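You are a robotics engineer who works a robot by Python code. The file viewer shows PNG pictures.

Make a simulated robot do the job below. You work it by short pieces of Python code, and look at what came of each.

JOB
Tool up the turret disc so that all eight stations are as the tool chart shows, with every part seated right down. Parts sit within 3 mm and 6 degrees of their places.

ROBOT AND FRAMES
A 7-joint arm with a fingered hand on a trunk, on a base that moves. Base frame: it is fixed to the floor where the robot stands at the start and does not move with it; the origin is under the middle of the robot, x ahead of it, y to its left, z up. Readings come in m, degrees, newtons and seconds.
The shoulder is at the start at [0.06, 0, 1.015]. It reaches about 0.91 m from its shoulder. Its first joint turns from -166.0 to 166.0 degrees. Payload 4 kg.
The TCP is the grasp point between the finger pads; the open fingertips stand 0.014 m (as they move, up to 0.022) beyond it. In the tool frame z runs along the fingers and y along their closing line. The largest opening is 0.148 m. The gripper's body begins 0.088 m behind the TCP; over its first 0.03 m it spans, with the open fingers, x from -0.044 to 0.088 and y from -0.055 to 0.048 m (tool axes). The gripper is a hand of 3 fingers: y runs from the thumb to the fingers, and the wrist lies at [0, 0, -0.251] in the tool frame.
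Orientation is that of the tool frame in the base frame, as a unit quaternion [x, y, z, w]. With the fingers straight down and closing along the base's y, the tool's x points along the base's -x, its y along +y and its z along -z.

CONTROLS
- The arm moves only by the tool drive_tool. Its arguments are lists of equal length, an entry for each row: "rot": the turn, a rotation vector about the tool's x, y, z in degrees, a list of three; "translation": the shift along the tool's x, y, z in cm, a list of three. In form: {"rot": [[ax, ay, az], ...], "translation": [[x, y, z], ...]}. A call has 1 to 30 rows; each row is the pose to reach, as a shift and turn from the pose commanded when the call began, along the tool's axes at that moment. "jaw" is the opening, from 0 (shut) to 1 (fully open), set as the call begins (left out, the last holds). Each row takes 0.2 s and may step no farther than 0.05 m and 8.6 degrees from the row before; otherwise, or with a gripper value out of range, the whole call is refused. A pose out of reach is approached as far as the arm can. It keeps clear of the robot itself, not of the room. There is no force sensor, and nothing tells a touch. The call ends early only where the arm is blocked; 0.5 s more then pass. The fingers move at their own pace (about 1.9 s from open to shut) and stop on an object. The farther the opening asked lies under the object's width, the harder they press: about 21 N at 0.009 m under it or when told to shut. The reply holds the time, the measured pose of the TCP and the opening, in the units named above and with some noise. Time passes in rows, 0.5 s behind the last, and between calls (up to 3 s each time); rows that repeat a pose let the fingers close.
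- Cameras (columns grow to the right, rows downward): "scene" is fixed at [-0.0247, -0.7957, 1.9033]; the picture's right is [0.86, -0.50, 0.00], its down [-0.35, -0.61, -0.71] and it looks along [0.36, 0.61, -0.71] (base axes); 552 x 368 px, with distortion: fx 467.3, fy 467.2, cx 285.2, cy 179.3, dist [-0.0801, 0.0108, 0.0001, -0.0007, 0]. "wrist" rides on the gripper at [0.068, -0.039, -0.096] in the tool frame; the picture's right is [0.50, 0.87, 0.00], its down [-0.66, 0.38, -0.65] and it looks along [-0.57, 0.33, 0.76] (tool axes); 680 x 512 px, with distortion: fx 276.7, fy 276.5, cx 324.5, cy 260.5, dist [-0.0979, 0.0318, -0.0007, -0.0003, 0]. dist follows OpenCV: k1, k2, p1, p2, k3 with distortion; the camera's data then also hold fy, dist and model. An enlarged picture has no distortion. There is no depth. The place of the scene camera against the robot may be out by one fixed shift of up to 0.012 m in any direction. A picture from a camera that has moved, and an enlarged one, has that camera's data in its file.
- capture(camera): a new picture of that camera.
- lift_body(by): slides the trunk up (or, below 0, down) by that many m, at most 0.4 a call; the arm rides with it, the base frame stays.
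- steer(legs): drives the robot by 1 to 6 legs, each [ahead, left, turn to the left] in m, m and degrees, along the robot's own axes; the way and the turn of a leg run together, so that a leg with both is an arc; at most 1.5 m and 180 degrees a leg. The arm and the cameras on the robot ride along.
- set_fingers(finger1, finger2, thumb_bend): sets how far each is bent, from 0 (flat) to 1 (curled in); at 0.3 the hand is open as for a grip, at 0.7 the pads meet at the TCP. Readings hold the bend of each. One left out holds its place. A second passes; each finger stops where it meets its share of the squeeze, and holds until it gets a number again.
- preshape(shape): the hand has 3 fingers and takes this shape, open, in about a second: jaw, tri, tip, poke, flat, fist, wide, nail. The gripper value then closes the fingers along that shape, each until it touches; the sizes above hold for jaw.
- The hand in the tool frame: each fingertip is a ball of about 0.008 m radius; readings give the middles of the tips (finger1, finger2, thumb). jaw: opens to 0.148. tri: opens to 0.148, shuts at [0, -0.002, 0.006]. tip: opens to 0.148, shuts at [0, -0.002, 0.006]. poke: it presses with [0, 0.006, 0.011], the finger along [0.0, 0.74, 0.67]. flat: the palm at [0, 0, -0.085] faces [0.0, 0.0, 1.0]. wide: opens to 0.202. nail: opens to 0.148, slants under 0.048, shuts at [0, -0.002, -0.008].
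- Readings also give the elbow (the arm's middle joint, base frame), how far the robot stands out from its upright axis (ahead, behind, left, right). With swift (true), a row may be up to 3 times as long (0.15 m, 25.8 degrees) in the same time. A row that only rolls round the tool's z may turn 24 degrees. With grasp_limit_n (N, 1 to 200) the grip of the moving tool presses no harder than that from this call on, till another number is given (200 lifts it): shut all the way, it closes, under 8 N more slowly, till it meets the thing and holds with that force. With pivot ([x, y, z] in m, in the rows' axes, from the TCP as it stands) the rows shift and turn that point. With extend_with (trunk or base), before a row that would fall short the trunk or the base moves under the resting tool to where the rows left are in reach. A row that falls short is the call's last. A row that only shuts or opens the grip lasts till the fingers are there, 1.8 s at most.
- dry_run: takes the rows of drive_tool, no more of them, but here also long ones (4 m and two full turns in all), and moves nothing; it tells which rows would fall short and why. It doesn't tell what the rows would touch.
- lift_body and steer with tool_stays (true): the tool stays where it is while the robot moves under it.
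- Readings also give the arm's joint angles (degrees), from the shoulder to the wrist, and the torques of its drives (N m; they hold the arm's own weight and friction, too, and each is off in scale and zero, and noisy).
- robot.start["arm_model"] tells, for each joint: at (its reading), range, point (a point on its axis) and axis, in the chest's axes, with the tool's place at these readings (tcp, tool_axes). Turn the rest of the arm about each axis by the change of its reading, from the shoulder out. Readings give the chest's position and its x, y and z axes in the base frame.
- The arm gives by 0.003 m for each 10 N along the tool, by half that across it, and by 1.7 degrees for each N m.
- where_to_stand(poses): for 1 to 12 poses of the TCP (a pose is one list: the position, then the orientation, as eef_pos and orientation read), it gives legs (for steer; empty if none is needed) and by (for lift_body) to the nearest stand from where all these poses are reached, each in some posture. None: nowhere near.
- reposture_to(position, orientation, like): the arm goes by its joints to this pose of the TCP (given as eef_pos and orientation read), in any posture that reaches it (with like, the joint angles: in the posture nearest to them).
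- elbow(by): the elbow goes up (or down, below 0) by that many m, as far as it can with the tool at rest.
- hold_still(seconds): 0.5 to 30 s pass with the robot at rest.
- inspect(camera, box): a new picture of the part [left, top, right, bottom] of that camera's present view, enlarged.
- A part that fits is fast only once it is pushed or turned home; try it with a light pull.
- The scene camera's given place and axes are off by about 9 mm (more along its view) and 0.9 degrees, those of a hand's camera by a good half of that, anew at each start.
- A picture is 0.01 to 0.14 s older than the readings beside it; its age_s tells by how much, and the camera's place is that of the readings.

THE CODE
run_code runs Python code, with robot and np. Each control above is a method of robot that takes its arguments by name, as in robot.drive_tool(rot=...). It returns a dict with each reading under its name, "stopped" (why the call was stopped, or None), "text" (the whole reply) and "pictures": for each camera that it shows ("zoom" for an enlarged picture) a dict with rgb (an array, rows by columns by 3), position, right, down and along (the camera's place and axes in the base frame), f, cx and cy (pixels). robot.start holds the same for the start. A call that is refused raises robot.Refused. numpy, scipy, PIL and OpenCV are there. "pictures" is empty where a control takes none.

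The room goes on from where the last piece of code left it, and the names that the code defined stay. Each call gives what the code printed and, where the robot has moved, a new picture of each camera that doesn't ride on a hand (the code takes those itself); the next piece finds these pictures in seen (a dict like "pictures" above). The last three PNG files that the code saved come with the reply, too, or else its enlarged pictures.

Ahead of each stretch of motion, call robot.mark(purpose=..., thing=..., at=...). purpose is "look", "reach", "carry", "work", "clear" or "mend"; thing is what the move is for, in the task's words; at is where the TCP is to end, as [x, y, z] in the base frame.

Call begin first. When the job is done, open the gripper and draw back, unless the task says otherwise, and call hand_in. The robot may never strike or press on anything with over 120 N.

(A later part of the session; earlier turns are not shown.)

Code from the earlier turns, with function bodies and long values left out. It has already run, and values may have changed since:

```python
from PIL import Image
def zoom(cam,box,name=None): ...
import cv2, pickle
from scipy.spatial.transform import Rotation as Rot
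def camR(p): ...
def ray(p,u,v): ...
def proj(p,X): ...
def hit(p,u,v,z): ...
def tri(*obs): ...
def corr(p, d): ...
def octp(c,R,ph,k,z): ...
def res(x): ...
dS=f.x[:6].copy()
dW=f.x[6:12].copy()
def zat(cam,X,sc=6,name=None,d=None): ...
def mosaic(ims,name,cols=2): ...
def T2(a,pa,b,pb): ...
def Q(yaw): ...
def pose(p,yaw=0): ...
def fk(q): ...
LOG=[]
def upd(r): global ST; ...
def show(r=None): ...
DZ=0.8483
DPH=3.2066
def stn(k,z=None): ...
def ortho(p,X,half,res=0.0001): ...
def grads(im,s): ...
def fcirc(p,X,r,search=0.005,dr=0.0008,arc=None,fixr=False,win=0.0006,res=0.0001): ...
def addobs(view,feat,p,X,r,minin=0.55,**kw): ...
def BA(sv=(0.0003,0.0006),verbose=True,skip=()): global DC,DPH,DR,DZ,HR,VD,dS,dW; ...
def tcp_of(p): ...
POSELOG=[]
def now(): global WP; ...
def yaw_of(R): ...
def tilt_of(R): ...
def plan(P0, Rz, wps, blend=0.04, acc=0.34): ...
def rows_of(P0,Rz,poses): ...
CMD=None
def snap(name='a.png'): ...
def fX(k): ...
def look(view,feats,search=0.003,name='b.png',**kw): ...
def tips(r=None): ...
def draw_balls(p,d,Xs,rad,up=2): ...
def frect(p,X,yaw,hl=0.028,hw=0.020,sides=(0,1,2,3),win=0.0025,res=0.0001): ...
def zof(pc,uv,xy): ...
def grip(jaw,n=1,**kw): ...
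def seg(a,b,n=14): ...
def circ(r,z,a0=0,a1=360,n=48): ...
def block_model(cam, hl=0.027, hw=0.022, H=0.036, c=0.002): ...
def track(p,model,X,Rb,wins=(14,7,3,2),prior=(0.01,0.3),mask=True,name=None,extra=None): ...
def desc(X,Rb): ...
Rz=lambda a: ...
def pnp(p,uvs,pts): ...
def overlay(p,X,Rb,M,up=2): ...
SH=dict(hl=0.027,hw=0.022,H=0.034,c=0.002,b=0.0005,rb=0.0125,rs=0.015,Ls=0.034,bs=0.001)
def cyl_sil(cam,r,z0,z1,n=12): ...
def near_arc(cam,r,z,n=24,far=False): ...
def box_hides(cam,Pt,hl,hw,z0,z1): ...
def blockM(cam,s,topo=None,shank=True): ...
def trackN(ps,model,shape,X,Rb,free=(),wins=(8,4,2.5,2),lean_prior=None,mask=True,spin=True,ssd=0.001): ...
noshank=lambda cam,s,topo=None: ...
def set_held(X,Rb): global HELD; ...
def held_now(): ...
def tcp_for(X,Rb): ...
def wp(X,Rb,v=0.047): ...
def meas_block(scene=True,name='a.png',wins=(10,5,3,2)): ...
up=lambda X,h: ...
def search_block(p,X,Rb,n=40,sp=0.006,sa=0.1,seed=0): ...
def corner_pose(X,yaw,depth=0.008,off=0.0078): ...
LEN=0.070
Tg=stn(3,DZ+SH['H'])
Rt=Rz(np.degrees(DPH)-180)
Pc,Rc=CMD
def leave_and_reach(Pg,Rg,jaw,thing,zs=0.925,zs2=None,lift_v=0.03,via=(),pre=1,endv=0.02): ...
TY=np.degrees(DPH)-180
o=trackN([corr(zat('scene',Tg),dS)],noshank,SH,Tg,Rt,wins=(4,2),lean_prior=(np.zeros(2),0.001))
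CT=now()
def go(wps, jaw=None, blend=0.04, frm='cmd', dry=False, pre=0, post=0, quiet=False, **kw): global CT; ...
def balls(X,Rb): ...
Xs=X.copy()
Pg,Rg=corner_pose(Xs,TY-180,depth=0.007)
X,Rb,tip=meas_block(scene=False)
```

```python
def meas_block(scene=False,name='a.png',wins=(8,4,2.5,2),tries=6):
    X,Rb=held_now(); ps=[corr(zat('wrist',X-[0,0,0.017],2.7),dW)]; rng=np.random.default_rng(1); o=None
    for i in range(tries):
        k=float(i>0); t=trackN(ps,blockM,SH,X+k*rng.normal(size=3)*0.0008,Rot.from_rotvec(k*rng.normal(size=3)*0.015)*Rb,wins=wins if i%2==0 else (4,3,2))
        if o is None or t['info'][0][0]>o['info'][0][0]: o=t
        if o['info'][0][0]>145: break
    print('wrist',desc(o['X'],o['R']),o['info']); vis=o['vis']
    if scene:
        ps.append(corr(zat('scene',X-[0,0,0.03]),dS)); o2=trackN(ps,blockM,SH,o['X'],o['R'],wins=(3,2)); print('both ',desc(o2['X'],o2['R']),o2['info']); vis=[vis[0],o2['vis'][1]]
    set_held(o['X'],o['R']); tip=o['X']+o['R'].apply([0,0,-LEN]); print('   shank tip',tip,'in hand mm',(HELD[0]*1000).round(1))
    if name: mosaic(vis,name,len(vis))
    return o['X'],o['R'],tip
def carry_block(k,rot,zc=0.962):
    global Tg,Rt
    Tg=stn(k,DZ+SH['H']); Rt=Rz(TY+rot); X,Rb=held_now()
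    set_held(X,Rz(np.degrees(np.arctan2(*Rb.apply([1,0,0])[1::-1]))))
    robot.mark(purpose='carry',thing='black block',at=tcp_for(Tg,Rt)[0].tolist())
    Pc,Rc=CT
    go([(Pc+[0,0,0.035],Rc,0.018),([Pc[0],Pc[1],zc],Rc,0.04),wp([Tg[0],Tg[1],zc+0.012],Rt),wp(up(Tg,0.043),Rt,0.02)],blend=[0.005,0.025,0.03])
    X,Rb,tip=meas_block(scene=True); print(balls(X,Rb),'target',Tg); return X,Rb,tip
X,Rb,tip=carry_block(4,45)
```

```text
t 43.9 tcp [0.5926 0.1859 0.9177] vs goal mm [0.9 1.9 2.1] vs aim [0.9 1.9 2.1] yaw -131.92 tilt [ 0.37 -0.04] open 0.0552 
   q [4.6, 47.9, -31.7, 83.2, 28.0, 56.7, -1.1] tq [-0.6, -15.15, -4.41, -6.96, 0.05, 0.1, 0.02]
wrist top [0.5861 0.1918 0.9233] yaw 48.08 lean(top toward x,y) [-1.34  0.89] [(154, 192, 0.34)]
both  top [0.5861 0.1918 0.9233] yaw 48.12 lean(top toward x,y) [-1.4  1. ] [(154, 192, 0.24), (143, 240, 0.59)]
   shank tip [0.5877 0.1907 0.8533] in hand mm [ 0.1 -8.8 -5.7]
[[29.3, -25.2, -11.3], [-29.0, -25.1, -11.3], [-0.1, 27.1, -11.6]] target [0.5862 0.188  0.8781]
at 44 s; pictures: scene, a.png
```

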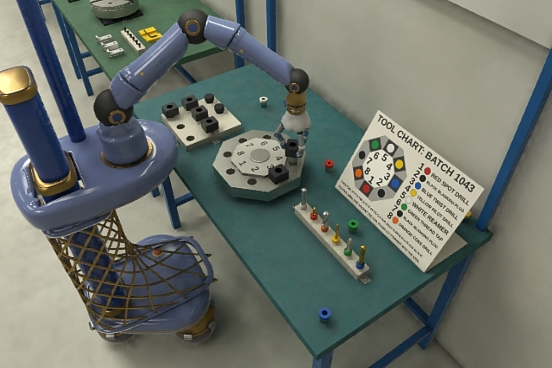

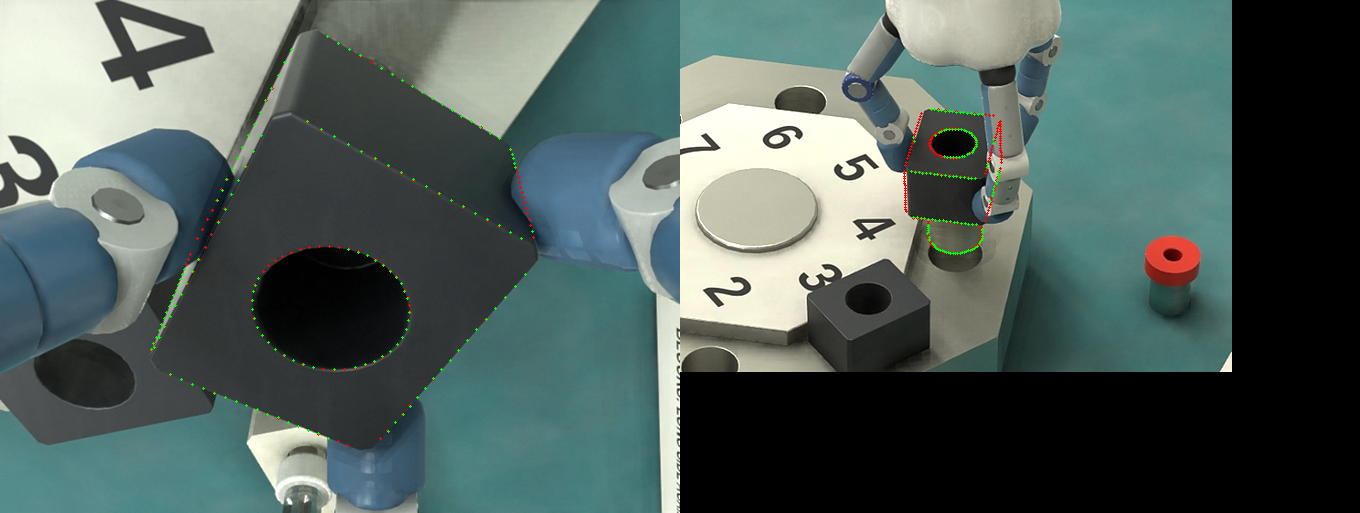

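```python
def refilter(gp=0.5,gr=0.3):
    global CT
    P,R=now(); CT=(CT[0]+gp*(P-CT[0]),Rot.from_rotvec(gr*(R*CT[1].inv()).as_rotvec())*CT[1])
def enter_block():
    refilter()
    go([wp(up(Tg,0.039),Rt,0.005),wp(up(Tg,0.027),Rt,0.005)],blend=0.001,frm='meas')
    X,Rb,tip=meas_block(); print(balls(X,Rb),'target',Tg); return X,Rb,tip
def seat_block(X,Rb,over=0.004):
    d=Tg+[0,0,0.0007]-X; Pc,Rc=CT; dy=(Rt*Rb.inv()).as_rotvec()[2]; R2=Rot.from_rotvec([0,0,dy])*Rc
    c=Rot.from_rotvec([0,0,dy]).apply(Pc-X)-(Pc-X)
    robot.mark(purpose='work',thing='black block',at=tcp_for(Tg,Rt)[0].tolist())
    go([(Pc+c+[d[0]*0.6,d[1]*0.6,d[2]*0.5],R2,0.009),(Pc+c+[d[0]*0.6,d[1]*0.6,d[2]-over],R2,0.006)],blend=0.003)
    X,Rb,tip=meas_block(); print(balls(X,Rb),'target',Tg); return X,Rb,tip
X,Rb,tip=enter_block()
if X[2]<Tg[2]+0.030: X,Rb,tip=seat_block(X,Rb)
```

```text
t 45.2 tcp [0.5934 0.1828 0.897 ] vs goal mm [ 0.6  0.6 -2.2] vs aim [ 1.2  1.5 -1.2] yaw -130.84 tilt [-1.15  0.98] open 0.0551 
   q [6.3, 50.9, -30.4, 80.9, 28.4, 57.3, -2.3] tq [-0.51, -15.7, -4.22, -7.32, 0.05, 0.25, 0.07]
wrist top [0.5867 0.1886 0.9029] yaw 49.25 lean(top toward x,y) [ 0.01 -0.07] [(157, 192, 0.21)]
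   shank tip [0.5867 0.1887 0.8329] in hand mm [ 0.  -9.  -5.7]
[[29.3, -25.4, -11.3], [-29.0, -25.3, -11.4], [-0.0, 26.9, -11.5]] target [0.5862 0.188  0.8781]
t 46.5 tcp [0.5927 0.1816 0.8716] vs goal mm [0.8 0.6 1.5] vs aim [0.8 0.6 1.5] yaw -130.91 tilt [-1.06  1.12] open 0.0553 
   q [6.0, 53.5, -30.8, 81.5, 30.9, 55.0, -3.9] tq [0.1, -11.49, -3.23, -3.73, -0.13, 0.41, 0.06]
wrist top [0.5861 0.1873 0.8779] yaw 49.20 lean(top toward x,y) [-0.3 -0.1] [(143, 192, 0.27)]
   shank tip [0.5865 0.1874 0.8079] in hand mm [ 0.  -8.9 -6. ]
[[29.3, -25.4, -11.9], [-29.0, -25.1, -11.8], [0.0, 27.0, -11.8]] target [0.5862 0.188  0.8781]
at 47 s; pictures: scene, a.png
```

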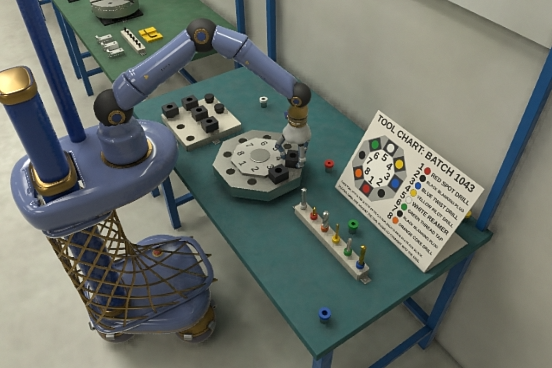

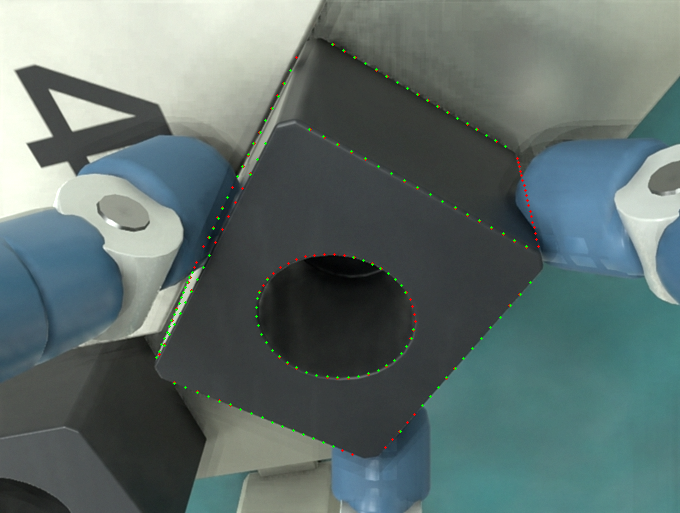

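```python
def leave_and_reach(Pg,Rg,jaw,thing,zs=0.925,zs2=None,lift_v=0.03,via=(),pre=1,endv=0.02,blend=0.03):
    P,R=CT; robot.mark(purpose='reach',thing=thing,at=list(map(float,Pg)))
    r=go([([P[0],P[1],zs],R,lift_v),*via,([Pg[0],Pg[1],zs2 or zs],Rg,0.047),(Pg,Rg,endv)],jaw=jaw,pre=pre,blend=blend); refilter(); return r
def fetch_block(n,yaw):
    Xs=fX('b'+n); Pg,Rg=corner_pose(Xs,yaw,depth=0.006,off=0.008)
    leave_and_reach(Pg,Rg,0.52,'black block',zs=0.935,zs2=0.915)
    set_held(Xs,Rz(TY)); X,Rb,tip=meas_block(); print(balls(X,Rb))
    e=HELD[0]-[0,-0.008,-0.006]
    if abs(e[0])>0.002 or abs(e[1])>0.0022 or abs(e[2])>0.003: print('off by',e); return False
    grip(0.30); set_held(X,Rz(TY)); return True
if fetch_block('c',TY-180): X,Rb,tip=carry_block(5,90)
```

```text
t 52.2 tcp [0.3319 0.6894 0.8478] vs goal mm [-3.6 -1.   0.7] vs aim [-3.6 -1.   0.7] yaw -175.98 tilt [0.1  0.13] open 0.0772 
   q [-78.7, 36.1, -33.0, 125.8, 41.6, 29.0, 99.4] tq [0.03, -9.29, -2.7, -3.17, 0.06, -0.04, 0.0]
wrist top [0.3338 0.6976 0.8525] yaw 3.90 lean(top toward x,y) [-0.31  0.  ] [(179, 192, 0.22)]
   shank tip [0.3342 0.6976 0.7825] in hand mm [ 2.6 -8.  -4.7]
[[38.3, -31.2, -11.4], [-43.9, -31.7, -10.2], [-3.0, 38.6, -10.3]]
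off by [ 0.0026 -0.      0.0013]
at 52 s; pictures: scene, a.png
```

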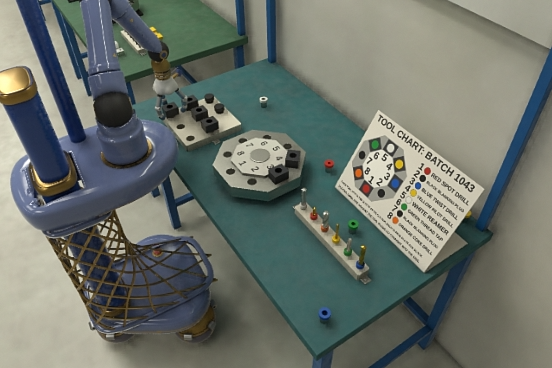

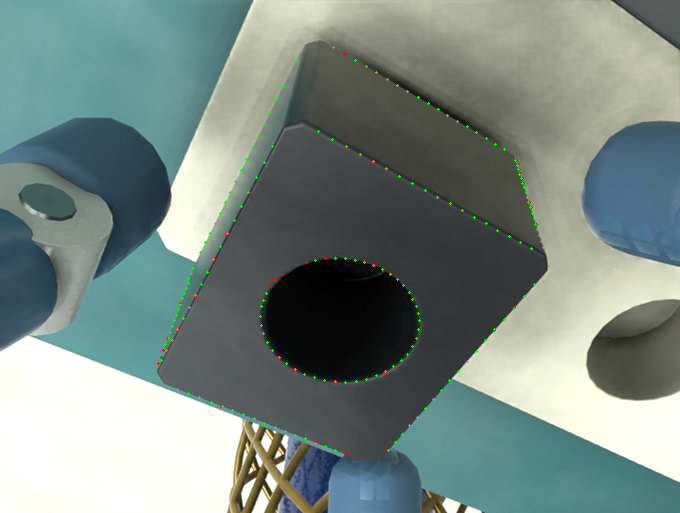

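```python
def grip_at(Pg,Rg,jaw,**kw):
    global CT
    P,R=now(); a=rows_of(P,R,[(np.array(Pg),Rg)]*2)
    r=upd(robot.drive_tool(jaw=float(jaw),**a,**kw))
    CT=(CT[0]+CT[1].apply(np.array(a['translation'][-1])/100),CT[1]*Rot.from_rotvec(np.radians(a['rot'][-1])))
    P,R=now(); print('grip t',r['time'],'open',r['opening'],'bend',r['bend'],'tips',r['fingertips'],'tcp',P,r['stopped']); return r
def fetch_block(n,yaw):
    Xs=fX('b'+n); Pg,Rg=corner_pose(Xs,yaw,depth=0.006,off=0.008)
    leave_and_reach(Pg,Rg,0.52,'black block',zs=0.935,zs2=0.915)
    set_held(Xs,Rz(TY)); X,Rb,tip=meas_block(); print(balls(X,Rb))
    return close_block(X,yaw)
def close_block(X,yaw):
    Pg,Rg=corner_pose(X,yaw,depth=0.006,off=0.008); P,R=now(); e=Pg-P
    if np.linalg.norm(e)>0.006: print('off by',e); return False
    grip_at(P+0.7*e*(np.linalg.norm(e)>0.0012),R,0.30); set_held(X,Rz(TY)); return True
if close_block(X,TY-180): X,Rb,tip=carry_block(5,90)
```

```text
off by [ 0.2548 -0.51    0.0241]
at 52 s; pictures: none, as the robot has not moved
```

```python
X,Rb=held_now(); print(X)
if close_block(X,TY-180): X,Rb,tip=carry_block(5,90)
```

```text
[0.3338 0.6976 0.8525]
grip t 53.1 open 0.0548 bend [0.56, 0.56, 0.55] tips [[0.0301, 0.0183, 0.0045], [-0.0289, 0.0166, 0.0058], [0.0004, -0.0355, 0.0055]] tcp [0.3336 0.6895 0.8478] None
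t 57.5 tcp [0.6245 0.2737 0.9147] vs goal mm [ 2.1  2.5 -1.8] vs aim [ 2.1  2.5 -1.8] yaw -85.53 tilt [-0.07  0.33] open 0.0431 
   q [-2.6, 47.2, -27.2, 82.6, 24.1, 56.2, -34.8] tq [-0.6, -13.27, -2.95, -5.38, 0.01, 0.01, 0.07]
wrist top [0.6157 0.2736 0.919 ] yaw 96.20 lean(top toward x,y) [-1.4   0.54] [(27, 192, 0.37)]
both  top [0.6165 0.2731 0.9185] yaw 95.97 lean(top toward x,y) [-0.07  0.29] [(22, 192, 0.65), (32, 251, 0.88)]
   shank tip [0.6174 0.273  0.849 ] in hand mm [ 0.6 -8.8 -4.3]
[[24.6, -24.3, -10.0], [-26.5, -21.7, -10.9], [0.1, 21.5, -10.2]] target [0.6144 0.2714 0.8781]
at 57 s; pictures: scene, a.png
```

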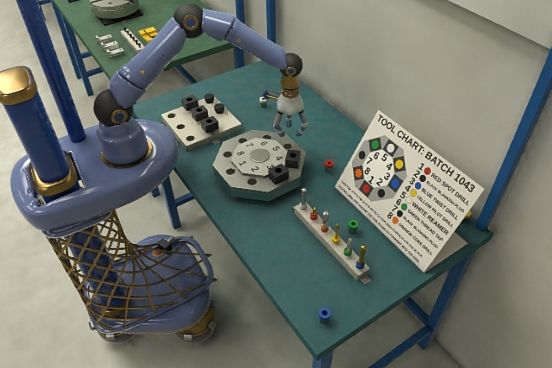

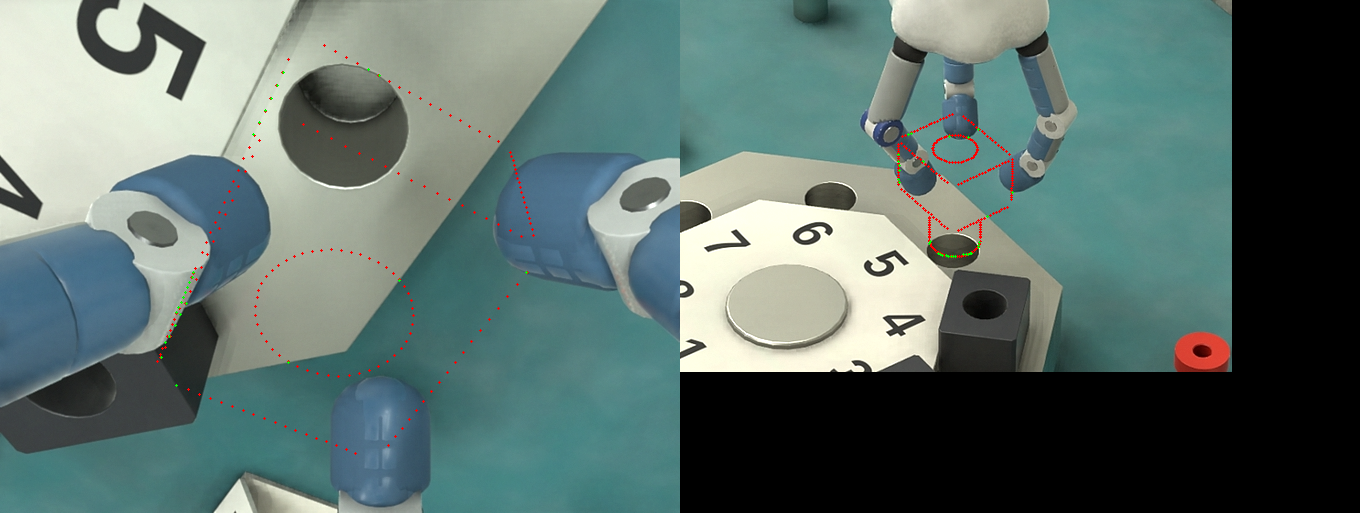

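```python
snap('a.png')
p=zoom('scene',[110,40,330,210],'b.png')
p=zoom('scene',[0,130,330,368],'c.png')
```

```text
at 57 s; pictures: a.png, b.png, c.png
```

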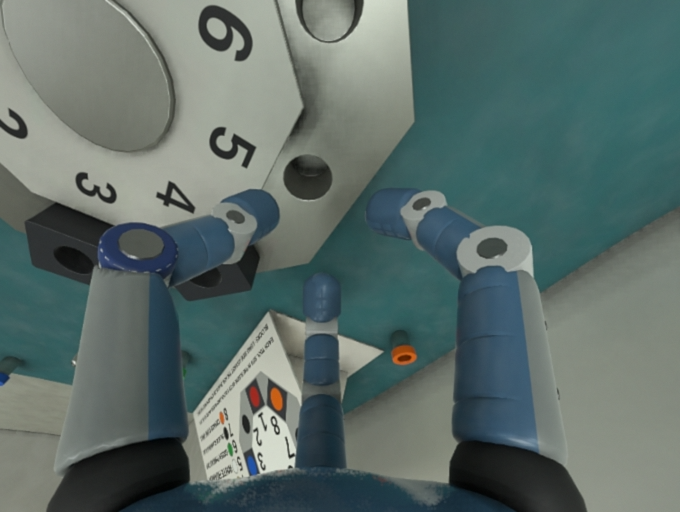

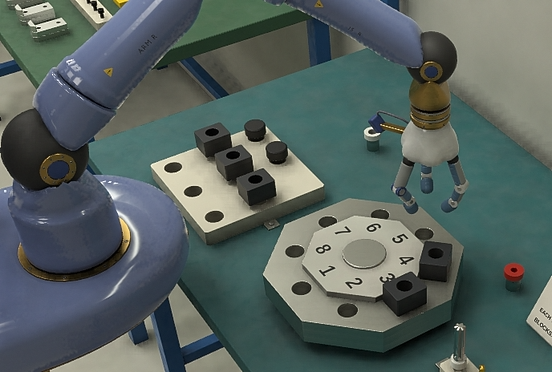

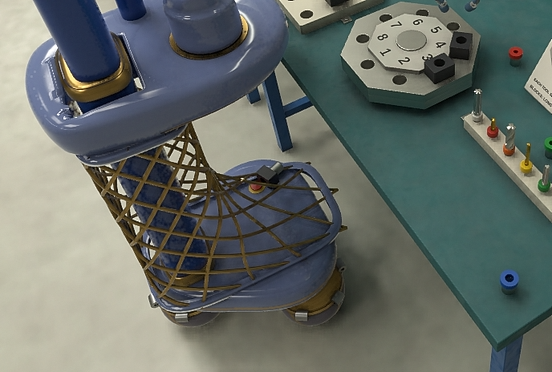

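```python
pF=zoom('scene',[120,210,212,271],'a.png'); pFc=corr(pF,dS)
Image.fromarray(cv2.resize(pF['rgb'][90:290,130:430],None,fx=4,fy=4,interpolation=cv2.INTER_CUBIC)).save('b.png')
zoom('scene',[40,190,240,350],'c.png')
for l in LOG[-3:]: print(l)
```

```text
{'stopped': None, 'time': 52.2, 'eef_pos': [0.3324, 0.6905, 0.8478], 'orientation': [0.999, 0.036, 0.001, -0.001], 'opening': 0.0772, 'shape': 'jaw', 'bend': [0.49, 0.49, 0.49], 'fingertips': [[0.0408, 0.0233, 0.0065], [-0.0414, 0.0236, 0.0056], [-0.0003, -0.0466, 0.0058]], 'joint angles': [-78.7, 36.1, -33.0, 125.8, 41.6, 29.0, 99.4], 'joint torques': [0.03, -9.29, -2.7, -3.17, 0.06, -0.04, 0.0], 'elbow': [0.1618, 0.625, 1.3669], "joints allow a turn about the tool's z of": [90.0, -360.0], 'trunk travel left (down, up)': [-0.55, 0.04], 'robot x, y, heading': [0.0416, 0.4077, -0.0], 'stands out': [0.386, 0.305, 0.36, 0.301], 'chest position': [0.039, 0.4067, 1.1141], 'chest axes': [[1.0, 0.0061, -0.0001], [-0.0061, 1.0, -0.0002], [0.0001, 0.0002, 1.0]]}
{'stopped': None, 'time': 53.1, 'eef_pos': [0.3343, 0.6902, 0.8472], 'orientation': [0.999, 0.036, 0.001, -0.002], 'opening': 0.0548, 'shape': 'jaw', 'bend': [0.56, 0.56, 0.55], 'fingertips': [[0.0301, 0.0183, 0.0045], [-0.0289, 0.0166, 0.0058], [0.0004, -0.0355, 0.0055]], 'joint angles': [-78.3, 36.3, -32.9, 125.6, 41.8, 29.0, 99.1], 'joint torques': [0.17, -9.0, -2.97, -3.16, 0.0, 0.05, 0.01], 'elbow': [0.1627, 0.6201, 1.3666], "joints allow a turn about the tool's z of": [90.0, -360.0], 'trunk travel left (down, up)': [-0.55, 0.04], 'robot x, y, heading': [0.0416, 0.4077, 0.1], 'stands out': [0.388, 0.305, 0.356, 0.3], 'chest position': [0.0391, 0.4067, 1.1141], 'chest axes': [[1.0, 0.0061, -0.0001], [-0.0061, 1.0, -0.0002], [0.0001, 0.0002, 1.0]]}
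{'stopped': None, 'time': 57.5, 'eef_pos': [0.6247, 0.2738, 0.9139], 'orientation': [0.679, 0.734, 0.001, -0.003], 'opening': 0.0431, 'shape': 'jaw', 'bend': [0.58, 0.58, 0.58], 'fingertips': [[0.0258, 0.015, 0.0056], [-0.0254, 0.014, 0.0056], [-0.0001, -0.03, 0.0064]], 'joint angles': [-2.6, 47.2, -27.2, 82.6, 24.1, 56.2, -34.8], 'joint torques': [-0.6, -13.27, -2.95, -5.38, 0.01, 0.01, 0.07], 'elbow': [0.3684, 0.4035, 1.3197], "joints allow a turn about the tool's z of": [230.0, -190.0], 'trunk travel left (down, up)': [-0.55, 0.04], 'robot x, y, heading': [0.0416, 0.4077, -0.0], 'stands out': [0.639, 0.305, 0.335, 0.301], 'chest position': [0.0392, 0.4066, 1.1145], 'chest axes': [[1.0, 0.0061, -0.0002], [-0.0061, 1.0, -0.0001], [0.0002, 0.0001, 1.0]]}
at 57 s; pictures: a.png, b.png, c.png
```

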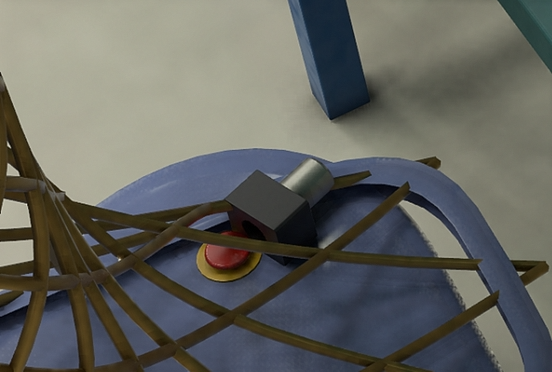

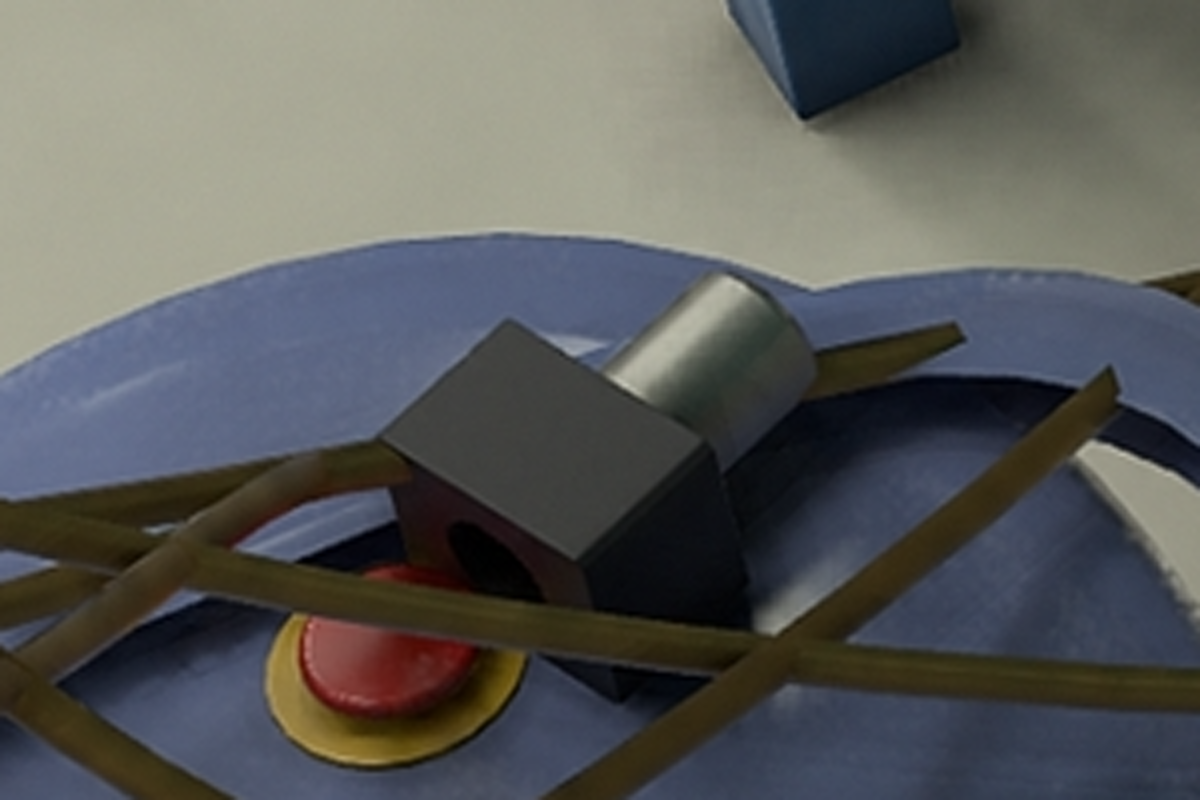

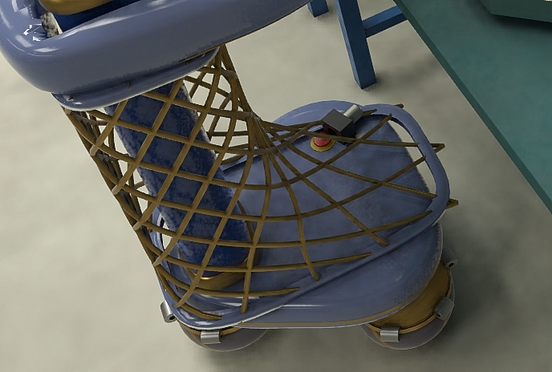

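```python
c4=lambda u,v:(130+(u+.5)/4-.5,90+(v+.5)/4-.5)
uv=[c4(380,440),c4(578,562),c4(706,440),c4(510,320),c4(617,700),c4(748,600)]
for nm,(a,b) in dict(longside=(0.026,0.022),endside=(0.021,0.027)).items():
    # object frame: z = axis (top 0), s = up, t = across
    if nm=='longside': pts=[[a,b,0],[-a,b,0],[-a,b,-.034],[a,b,-.034],[-a,-b,0],[-a,-b,-.034]]
    else: pts=[[b,-a,0],[b,a,0],[b,a,-.034],[b,-a,-.034],[-b,a,0],[-b,a,-.034]]
    for sg in (1,-1):
        q=np.array(pts)*([sg,1,1] if nm=='longside' else [1,sg,1])
        X1,R1=pnp(pFc,uv,q); e=np.abs(proj(pFc,X1+R1.apply(q))-uv).mean()
        print(nm,sg,X1,'err',round(e,2),'axes',R1.as_matrix().T.round(2).tolist())
        if e<2.5:
            o=trackN([pFc],blockM,SH,X1,R1,wins=(4,2.5,2),mask=False); print('   ',o['X'],o['R'].as_matrix().T.round(2).tolist(),o['info']); oF=o
Image.fromarray(cv2.resize(oF['vis'][0][130:290,190:370],None,fx=4,fy=4)).save('a.png')
```

```text
longside 1 [0.1364 0.5609 0.2356] err 0.62 axes [[-0.52, 0.21, 0.83], [0.15, 0.98, -0.15], [-0.84, 0.04, -0.54]]
    [0.1365 0.5614 0.2367] [[-0.53, 0.21, 0.82], [0.17, 0.97, -0.14], [-0.83, 0.06, -0.55]] [(155, 263, 0.56)]
longside -1 [0.1359 0.5576 0.2397] err 0.72 axes [[0.42, -0.91, 0.03], [0.02, 0.04, 1.0], [-0.91, -0.42, 0.03]]
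    [0.1326 0.5323 0.2711] [[0.43, -0.9, -0.01], [0.01, -0.0, 1.0], [-0.9, -0.43, 0.01]] [(187, 265, 0.22)]
endside 1 [0.1257 0.4747 0.338 ] err 2.29 axes [[0.14, 0.94, -0.32], [0.53, -0.34, -0.77], [-0.83, -0.06, -0.55]]
    [0.1155 0.404  0.4272] [[0.13, 0.9, -0.42], [0.47, -0.43, -0.77], [-0.88, -0.1, -0.47]] [(137, 270, 0.42)]
endside -1 [0.1263 0.4785 0.3329] err 2.24 axes [[-0.01, -0.12, 0.99], [-0.46, 0.88, 0.1], [-0.89, -0.45, -0.06]]
    [0.1263 0.4908 0.3209] [[-0.04, 0.0, 1.0], [-0.41, 0.91, -0.02], [-0.91, -0.42, -0.04]] [(126, 267, 0.56)]
at 57 s; pictures: a.png
```

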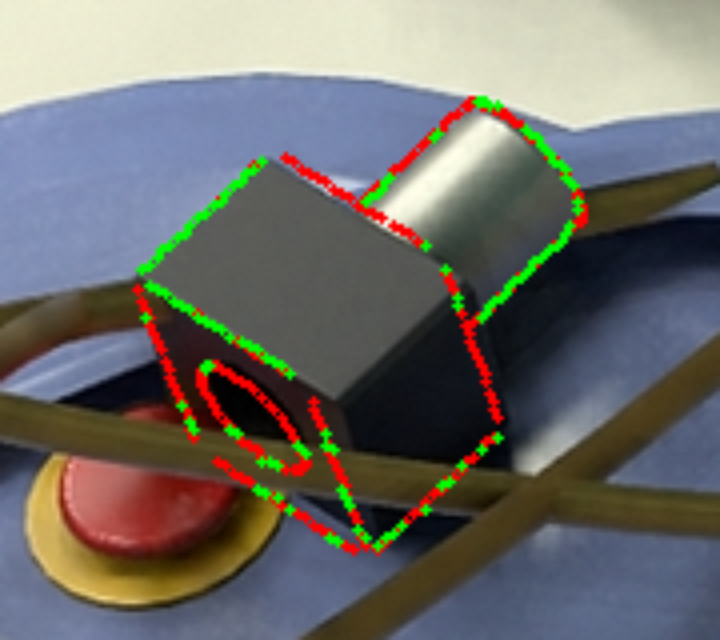

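```python
look('v7',['h5','h6'],search=0.003,name=None); f=BA(verbose=False)
for n_ in 'def':
    X0=fX('b'+n_); pc=corr(zat('scene',X0),dS); o=fcirc(pc,X0,0.0125,search=0.004,dr=0.0003); print(n_,((o['C']-X0)*1000).round(1),o['inl'])
def side_pose(X,yaw,depth=0.010,off=0.0135):
    R=Q(yaw); return np.array(X)+R.apply([0,-off,0])-[0,0,depth],R
def reach_block(n):
    Xs=fX('b'+n); Pg,Rg=side_pose(Xs,TY-90)
    leave_and_reach(Pg,Rg,0.47,'black block',zs=0.935,zs2=0.915,pre=int(ST['opening']<0.06 and now()[0][2]<0.9))
    set_held(Xs,Rz(TY)); X,Rb,tip=meas_block(); print(balls(X,Rb)); return X,Rb
refilter()
X,Rb=reach_block('d')
```

```text
v7 h5 [0.6148 0.2716 0.8441] 15.54 0.94 
v7 h6 [0.576  0.35   0.8441] 15.6 0.6 
cost 30.7 n 52 dW mm/mrad [ 0.8   0.37  0.28  1.5   3.72 -5.25] sd [0.38 1.8  2.07 0.76 1.02 0.8 ]
disc [0.4997 0.2636] 0.8446 0.115 183.86 0.01544 sd [0.31 0.3  2.72 0.12 0.94]
d [0.3 0.  0. ] 0.6888888888888889
e [0.3 0.2 0. ] 0.6222222222222222
f [0.1 0.1 0. ] 0.7666666666666667
t 60.6 tcp [0.4181 0.5334 0.8441] vs goal mm [ 0.5 -0.4  0.4] vs aim [ 0.5 -0.4  0.4] yaw -85.98 tilt [0.   0.29] open 0.0683 
   q [-37.6, 31.8, -18.6, 130.5, 28.3, 21.4, -8.6] tq [0.14, -9.14, -0.9, -2.99, 0.04, 0.02, 0.01]
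wrist top [0.432  0.5344 0.8539] yaw 3.78 lean(top toward x,y) [0.49 0.08] [(162, 212, 0.26)]
   shank tip [0.4314 0.5343 0.7839] in hand mm [ 0.1 13.8 -9.9]
[[7.2, 37.3, -15.6], [7.6, -37.2, -16.6], [-55.6, -1.1, -16.4]]
at 61 s; pictures: scene, a.png
```

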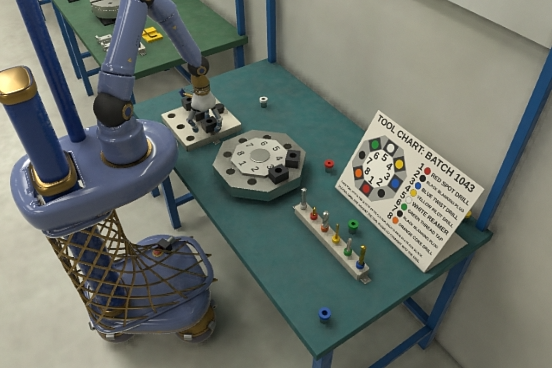

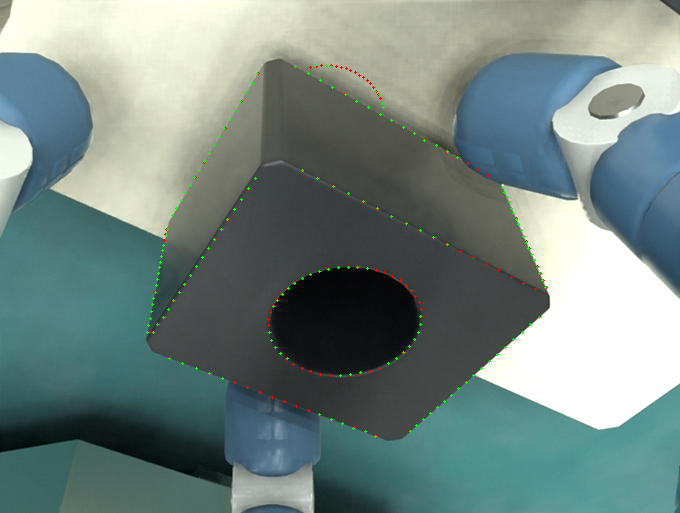

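```python
Xs=X.copy()
grip(0.14); set_held(Xs,Rz(TY)); X,Rb,tip=meas_block(wins=(14,8,4,2)); print(balls(X,Rb),ST['joint torques'])
```

```text
t 62.1 open 0.04 bend [0.58, 0.59, 0.61] tips [[0.0271, 0.0117, 0.0065], [-0.027, 0.0123, 0.0053], [-0.0003, -0.0207, 0.003]] tcp [0.4179 0.5332 0.8424] None
wrist top [0.4308 0.5338 0.8529] yaw 3.32 lean(top toward x,y) [0.48 0.28] [(129, 212, 0.37)]
   shank tip [0.4302 0.5334 0.7829] in hand mm [ -0.3  12.9 -10.5]
[[-1.3, 27.5, -16.8], [-0.2, -26.6, -16.1], [-33.5, -0.2, -13.8]] [-0.38, -9.36, -1.38, -2.72, -0.03, 0.42, 0.05]
at 62 s; pictures: scene, a.png
```

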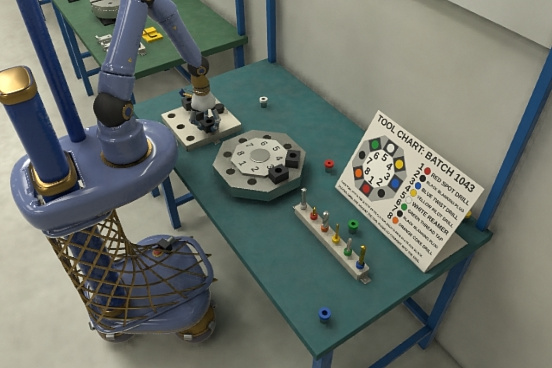

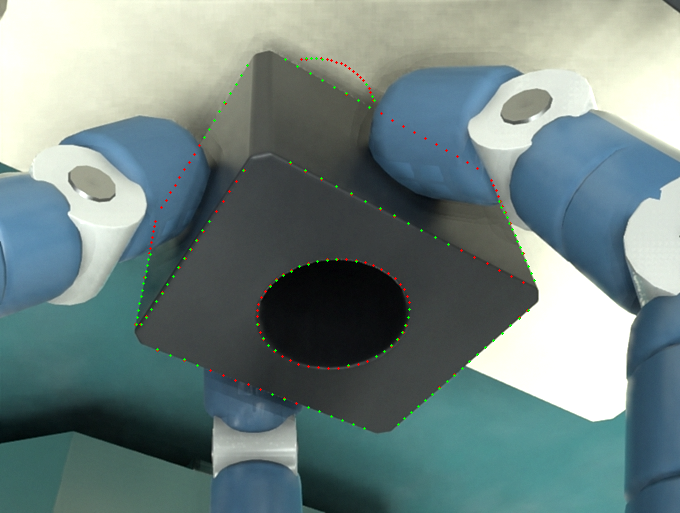

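```python
Tg=stn(5,DZ+SH['H']); Rt=Rz(TY-90)
robot.mark(purpose='carry',thing='black block',at=tcp_for(Tg,Rt)[0].tolist())
Pc,Rc=CT
go([(Pc+[0,0,0.034],Rc,0.009)]); X,Rb,tip=meas_block(wins=(14,8,4,2)); print(balls(X,Rb),ST['bend'],ST['fingertips'])
```

```text
t 63.7 tcp [0.4183 0.5328 0.8789] vs goal mm [ 0.4 -0.8  1. ] vs aim [ 0.4 -0.8  1. ] yaw -86.0 tilt [-0.03  0.25] open 0.04 
   q [-41.8, 26.5, -23.3, 130.5, 23.8, 26.9, -4.4] tq [0.24, -9.47, -1.86, -4.9, 0.04, 0.0, 0.02]
wrist top [0.4317 0.5332 0.8889] yaw 3.57 lean(top toward x,y) [ 2.01 -0.22] [(143, 215, 0.26)]
   shank tip [0.4293 0.5334 0.819 ] in hand mm [ -0.6  13.4 -10. ]
[[-0.1, 27.4, -16.1], [-1.4, -26.1, -16.3], [-33.7, -0.0, -14.2]] [0.58, 0.59, 0.61] [[0.0269, 0.013, 0.006], [-0.0266, 0.0113, 0.0062], [-0.0003, -0.0207, 0.003]]
at 64 s; pictures: scene, a.png
```

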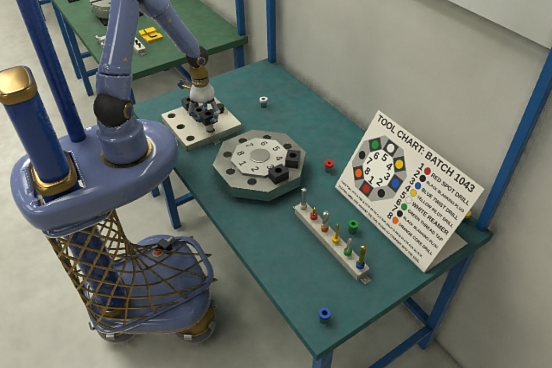

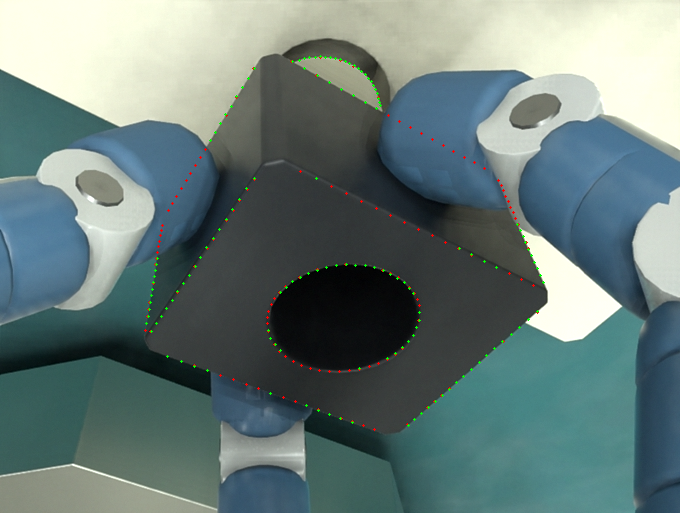

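```python
def carry_block(k,rot,zc=0.955,v=0.035):
    global Tg,Rt
    Tg=stn(k,DZ+SH['H']); Rt=Rz(TY+rot); X,Rb=held_now(); refilter()
    robot.mark(purpose='carry',thing='black block',at=tcp_for(Tg,Rt)[0].tolist())
    Pc,Rc=CT
    go([([Pc[0],Pc[1],zc-0.010],Rc,0.025),wp([Tg[0],Tg[1],zc+0.005],Rt,v),wp(up(Tg,0.045),Rt,0.015)],blend=[0.02,0.025])
    X,Rb,tip=meas_block(scene=True,wins=(14,8,4,2)); print(balls(X,Rb),'target',Tg); return X,Rb,tip
X,Rb,tip=carry_block(5,-90)
```

```text
t 67.7 tcp [0.6137 0.2859 0.9121] vs goal mm [-0.4  1.5 -1.1] vs aim [-0.4  1.5 -1.1] yaw -175.76 tilt [ 0.31 -1.81] open 0.039 
   q [-16.8, 51.3, -46.4, 88.0, 40.1, 57.5, 45.9] tq [-0.51, -14.69, -7.29, -6.06, -0.09, -0.1, 0.02]
wrist top [0.6143 0.2723 0.9222] yaw -86.30 lean(top toward x,y) [-0.12 -0.22] [(158, 213, 0.23)]
both  top [0.6144 0.2724 0.9224] yaw -86.25 lean(top toward x,y) [-0.1  -0.18] [(155, 213, 0.32), (205, 251, 0.25)]
   shank tip [0.6145 0.2725 0.8522] in hand mm [-0.3 14.  -9.7]
[[-0.7, 27.2, -15.7], [-0.8, -25.7, -14.7], [-34.2, -0.3, -13.9]] target [0.6145 0.2713 0.8786]
at 68 s; pictures: scene, a.png
```

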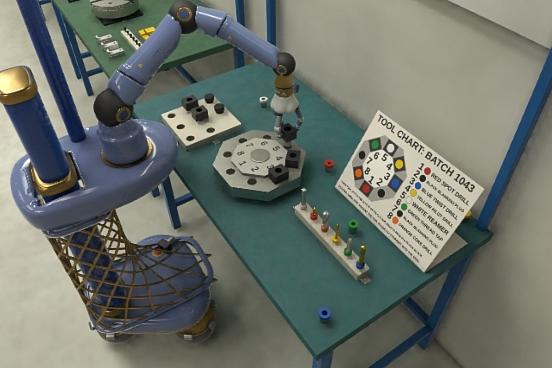

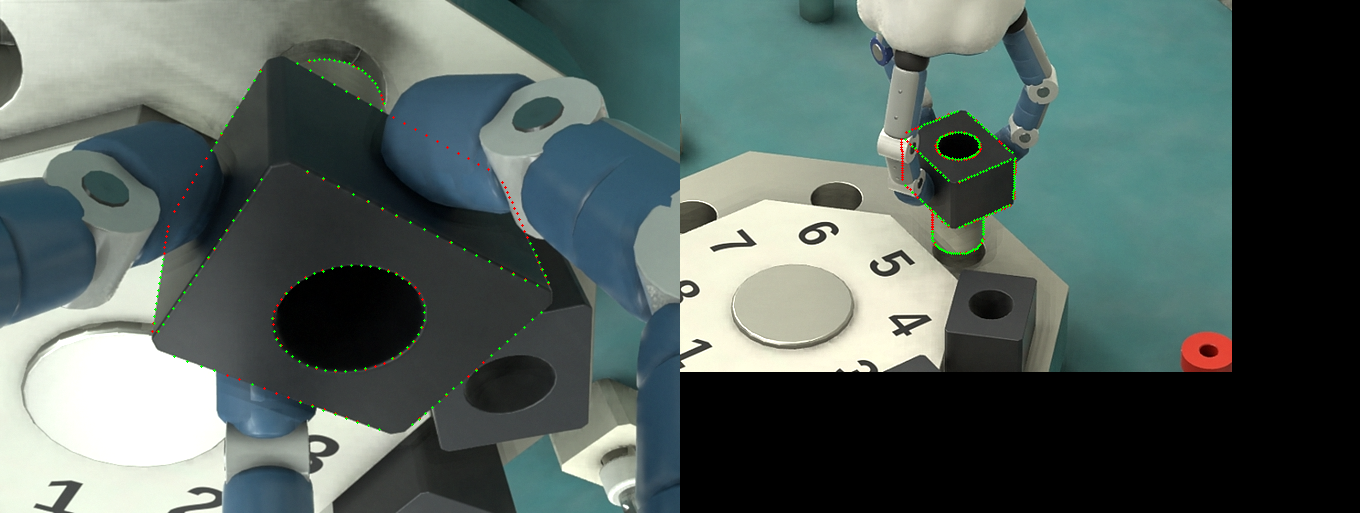

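```python
X,Rb,tip=enter_block()
if X[2]<Tg[2]+0.030: X,Rb,tip=seat_block(X,Rb,over=0.003)
print(ST['elbow'])
```

```text
t 69.0 tcp [0.6141 0.2847 0.8948] vs goal mm [ 0.3 -0.2 -0.7] vs aim [ 0.1  0.6 -1.2] yaw -175.86 tilt [-0.   -1.97] open 0.0388 
   q [-16.1, 53.1, -45.4, 87.7, 40.7, 56.2, 45.8] tq [-0.37, -14.98, -7.62, -6.17, -0.08, -0.14, 0.03]
wrist top [0.6147 0.2713 0.9049] yaw -86.37 lean(top toward x,y) [0.19 0.24] [(149, 213, 0.34)]
   shank tip [0.6145 0.271  0.8349] in hand mm [-0.4 13.8 -9.6]
[[-0.6, 27.3, -15.6], [-0.7, -25.6, -14.6], [-34.1, -0.2, -15.6]] target [0.6145 0.2713 0.8786]
t 70.5 tcp [0.6148 0.2843 0.8704] vs goal mm [1.  0.2 3. ] vs aim [1.  0.2 3. ] yaw -175.17 tilt [-0.4 -2.5] open 0.0403 
   q [-15.3, 55.7, -43.8, 87.3, 41.5, 54.0, 45.1] tq [-0.2, -11.64, -5.56, -4.64, 0.01, -0.15, 0.08]
wrist top [0.6158 0.2709 0.8809] yaw -85.75 lean(top toward x,y) [ 0.87 -0.27] [(150, 214, 0.33)]
   shank tip [0.6148 0.2712 0.8109] in hand mm [-0.2 13.9 -9.9]
[[-0.4, 27.1, -15.9], [-0.5, -25.8, -15.0], [-33.3, 0.0, -15.0]] target [0.6145 0.2713 0.8786]
[0.3883, 0.4637, 1.2845]
at 70 s; pictures: scene, a.png
```

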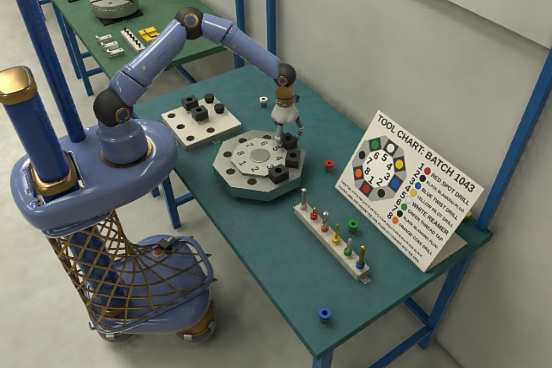

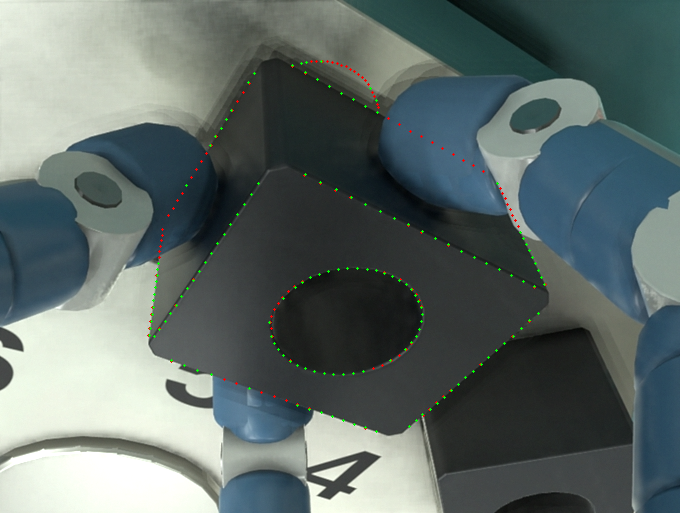

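```python
def check_seat(k,h=None,r=0.0125,name=None):
    # height of a round top above station k, from the scene camera, taking its axis as known
    X0=stn(k,DZ+(h or SH['H'])); pc=corr(zat('scene',X0),dS); o=fcirc(pc,X0,r,search=0.005,dr=0.0003)
    e=o['C']-X0; v=(X0-pc['position']); hd=v[:2]/np.linalg.norm(v[:2]); dz=(e[:2]@hd)*(-v[2])/np.linalg.norm(v[:2])
    print('station',k,'top above nominal by %.1f mm, sideways %.1f mm'%(dz*1000,(e[:2]@[hd[1],-hd[0]])*1000),'r',round(o['r']*1000,1),'inl',round(o['inl'],2)); return o
def reach_block(n):
    Xs=fX('b'+n); Pg,Rg=side_pose(Xs,TY-90,depth=0.0085)
    leave_and_reach(Pg,Rg,0.47,'black block',zs=0.935,zs2=0.915)
    set_held(Xs,Rz(TY)); X,Rb,tip=meas_block(); print(balls(X,Rb)); return X,Rb
def close_lift(X):
    Pg,Rg=side_pose(X,TY-90,depth=0.0085); P,R=now(); e=Pg-P; print('off by',e)
    if np.linalg.norm(e)>0.006: return False
    if np.linalg.norm(e)>0.0018: go([(P+0.7*e,R,0.01)],frm='meas')
    grip(0.14); set_held(X,Rz(TY)); X,Rb,tip=meas_block(wins=(14,8,4,2)); print(balls(X,Rb))
    robot.mark(purpose='carry',thing='black block',at=tcp_for(Tg,Rt)[0].tolist())
    Pc,Rc=CT; go([(Pc+[0,0,0.032],Rc,0.010)]); X,Rb,tip=meas_block(wins=(14,8,4,2)); b=np.array(balls(X,Rb)); print(b.tolist())
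    return b[:2,2].max()<-11 and tip[2]>0.81
X,Rb=reach_block('e')
for k in (3,4,5): check_seat(k)
zat('scene',stn(4,0.87),name='b.png');
```

```text
t 75.8 tcp [0.4109 0.6179 0.8445] vs goal mm [-1.  -0.6 -0.7] vs aim [-1.  -0.6 -0.7] yaw -86.16 tilt [-0.16 -0.18] open 0.0699 
   q [-51.4, 34.7, -20.4, 123.4, 26.5, 26.3, 6.8] tq [0.18, -9.86, -1.38, -3.4, 0.04, 0.03, 0.01]
wrist top [0.4257 0.6183 0.8521] yaw 4.00 lean(top toward x,y) [-0.16  0.19] [(154, 213, 0.41)]
   shank tip [0.4259 0.6181 0.7821] in hand mm [-0.6 14.8 -7.6]
[[7.3, 37.5, -13.1], [7.4, -38.3, -13.8], [-57.6, 0.3, -13.2]]
station 3 top above nominal by 0.2 mm, sideways 0.1 mm r 12.3 inl 0.81
station 4 top above nominal by 0.1 mm, sideways -0.4 mm r 12.3 inl 0.81
station 5 top above nominal by 0.2 mm, sideways 0.6 mm r 12.3 inl 0.8
at 76 s; pictures: scene, a.png, b.png
```

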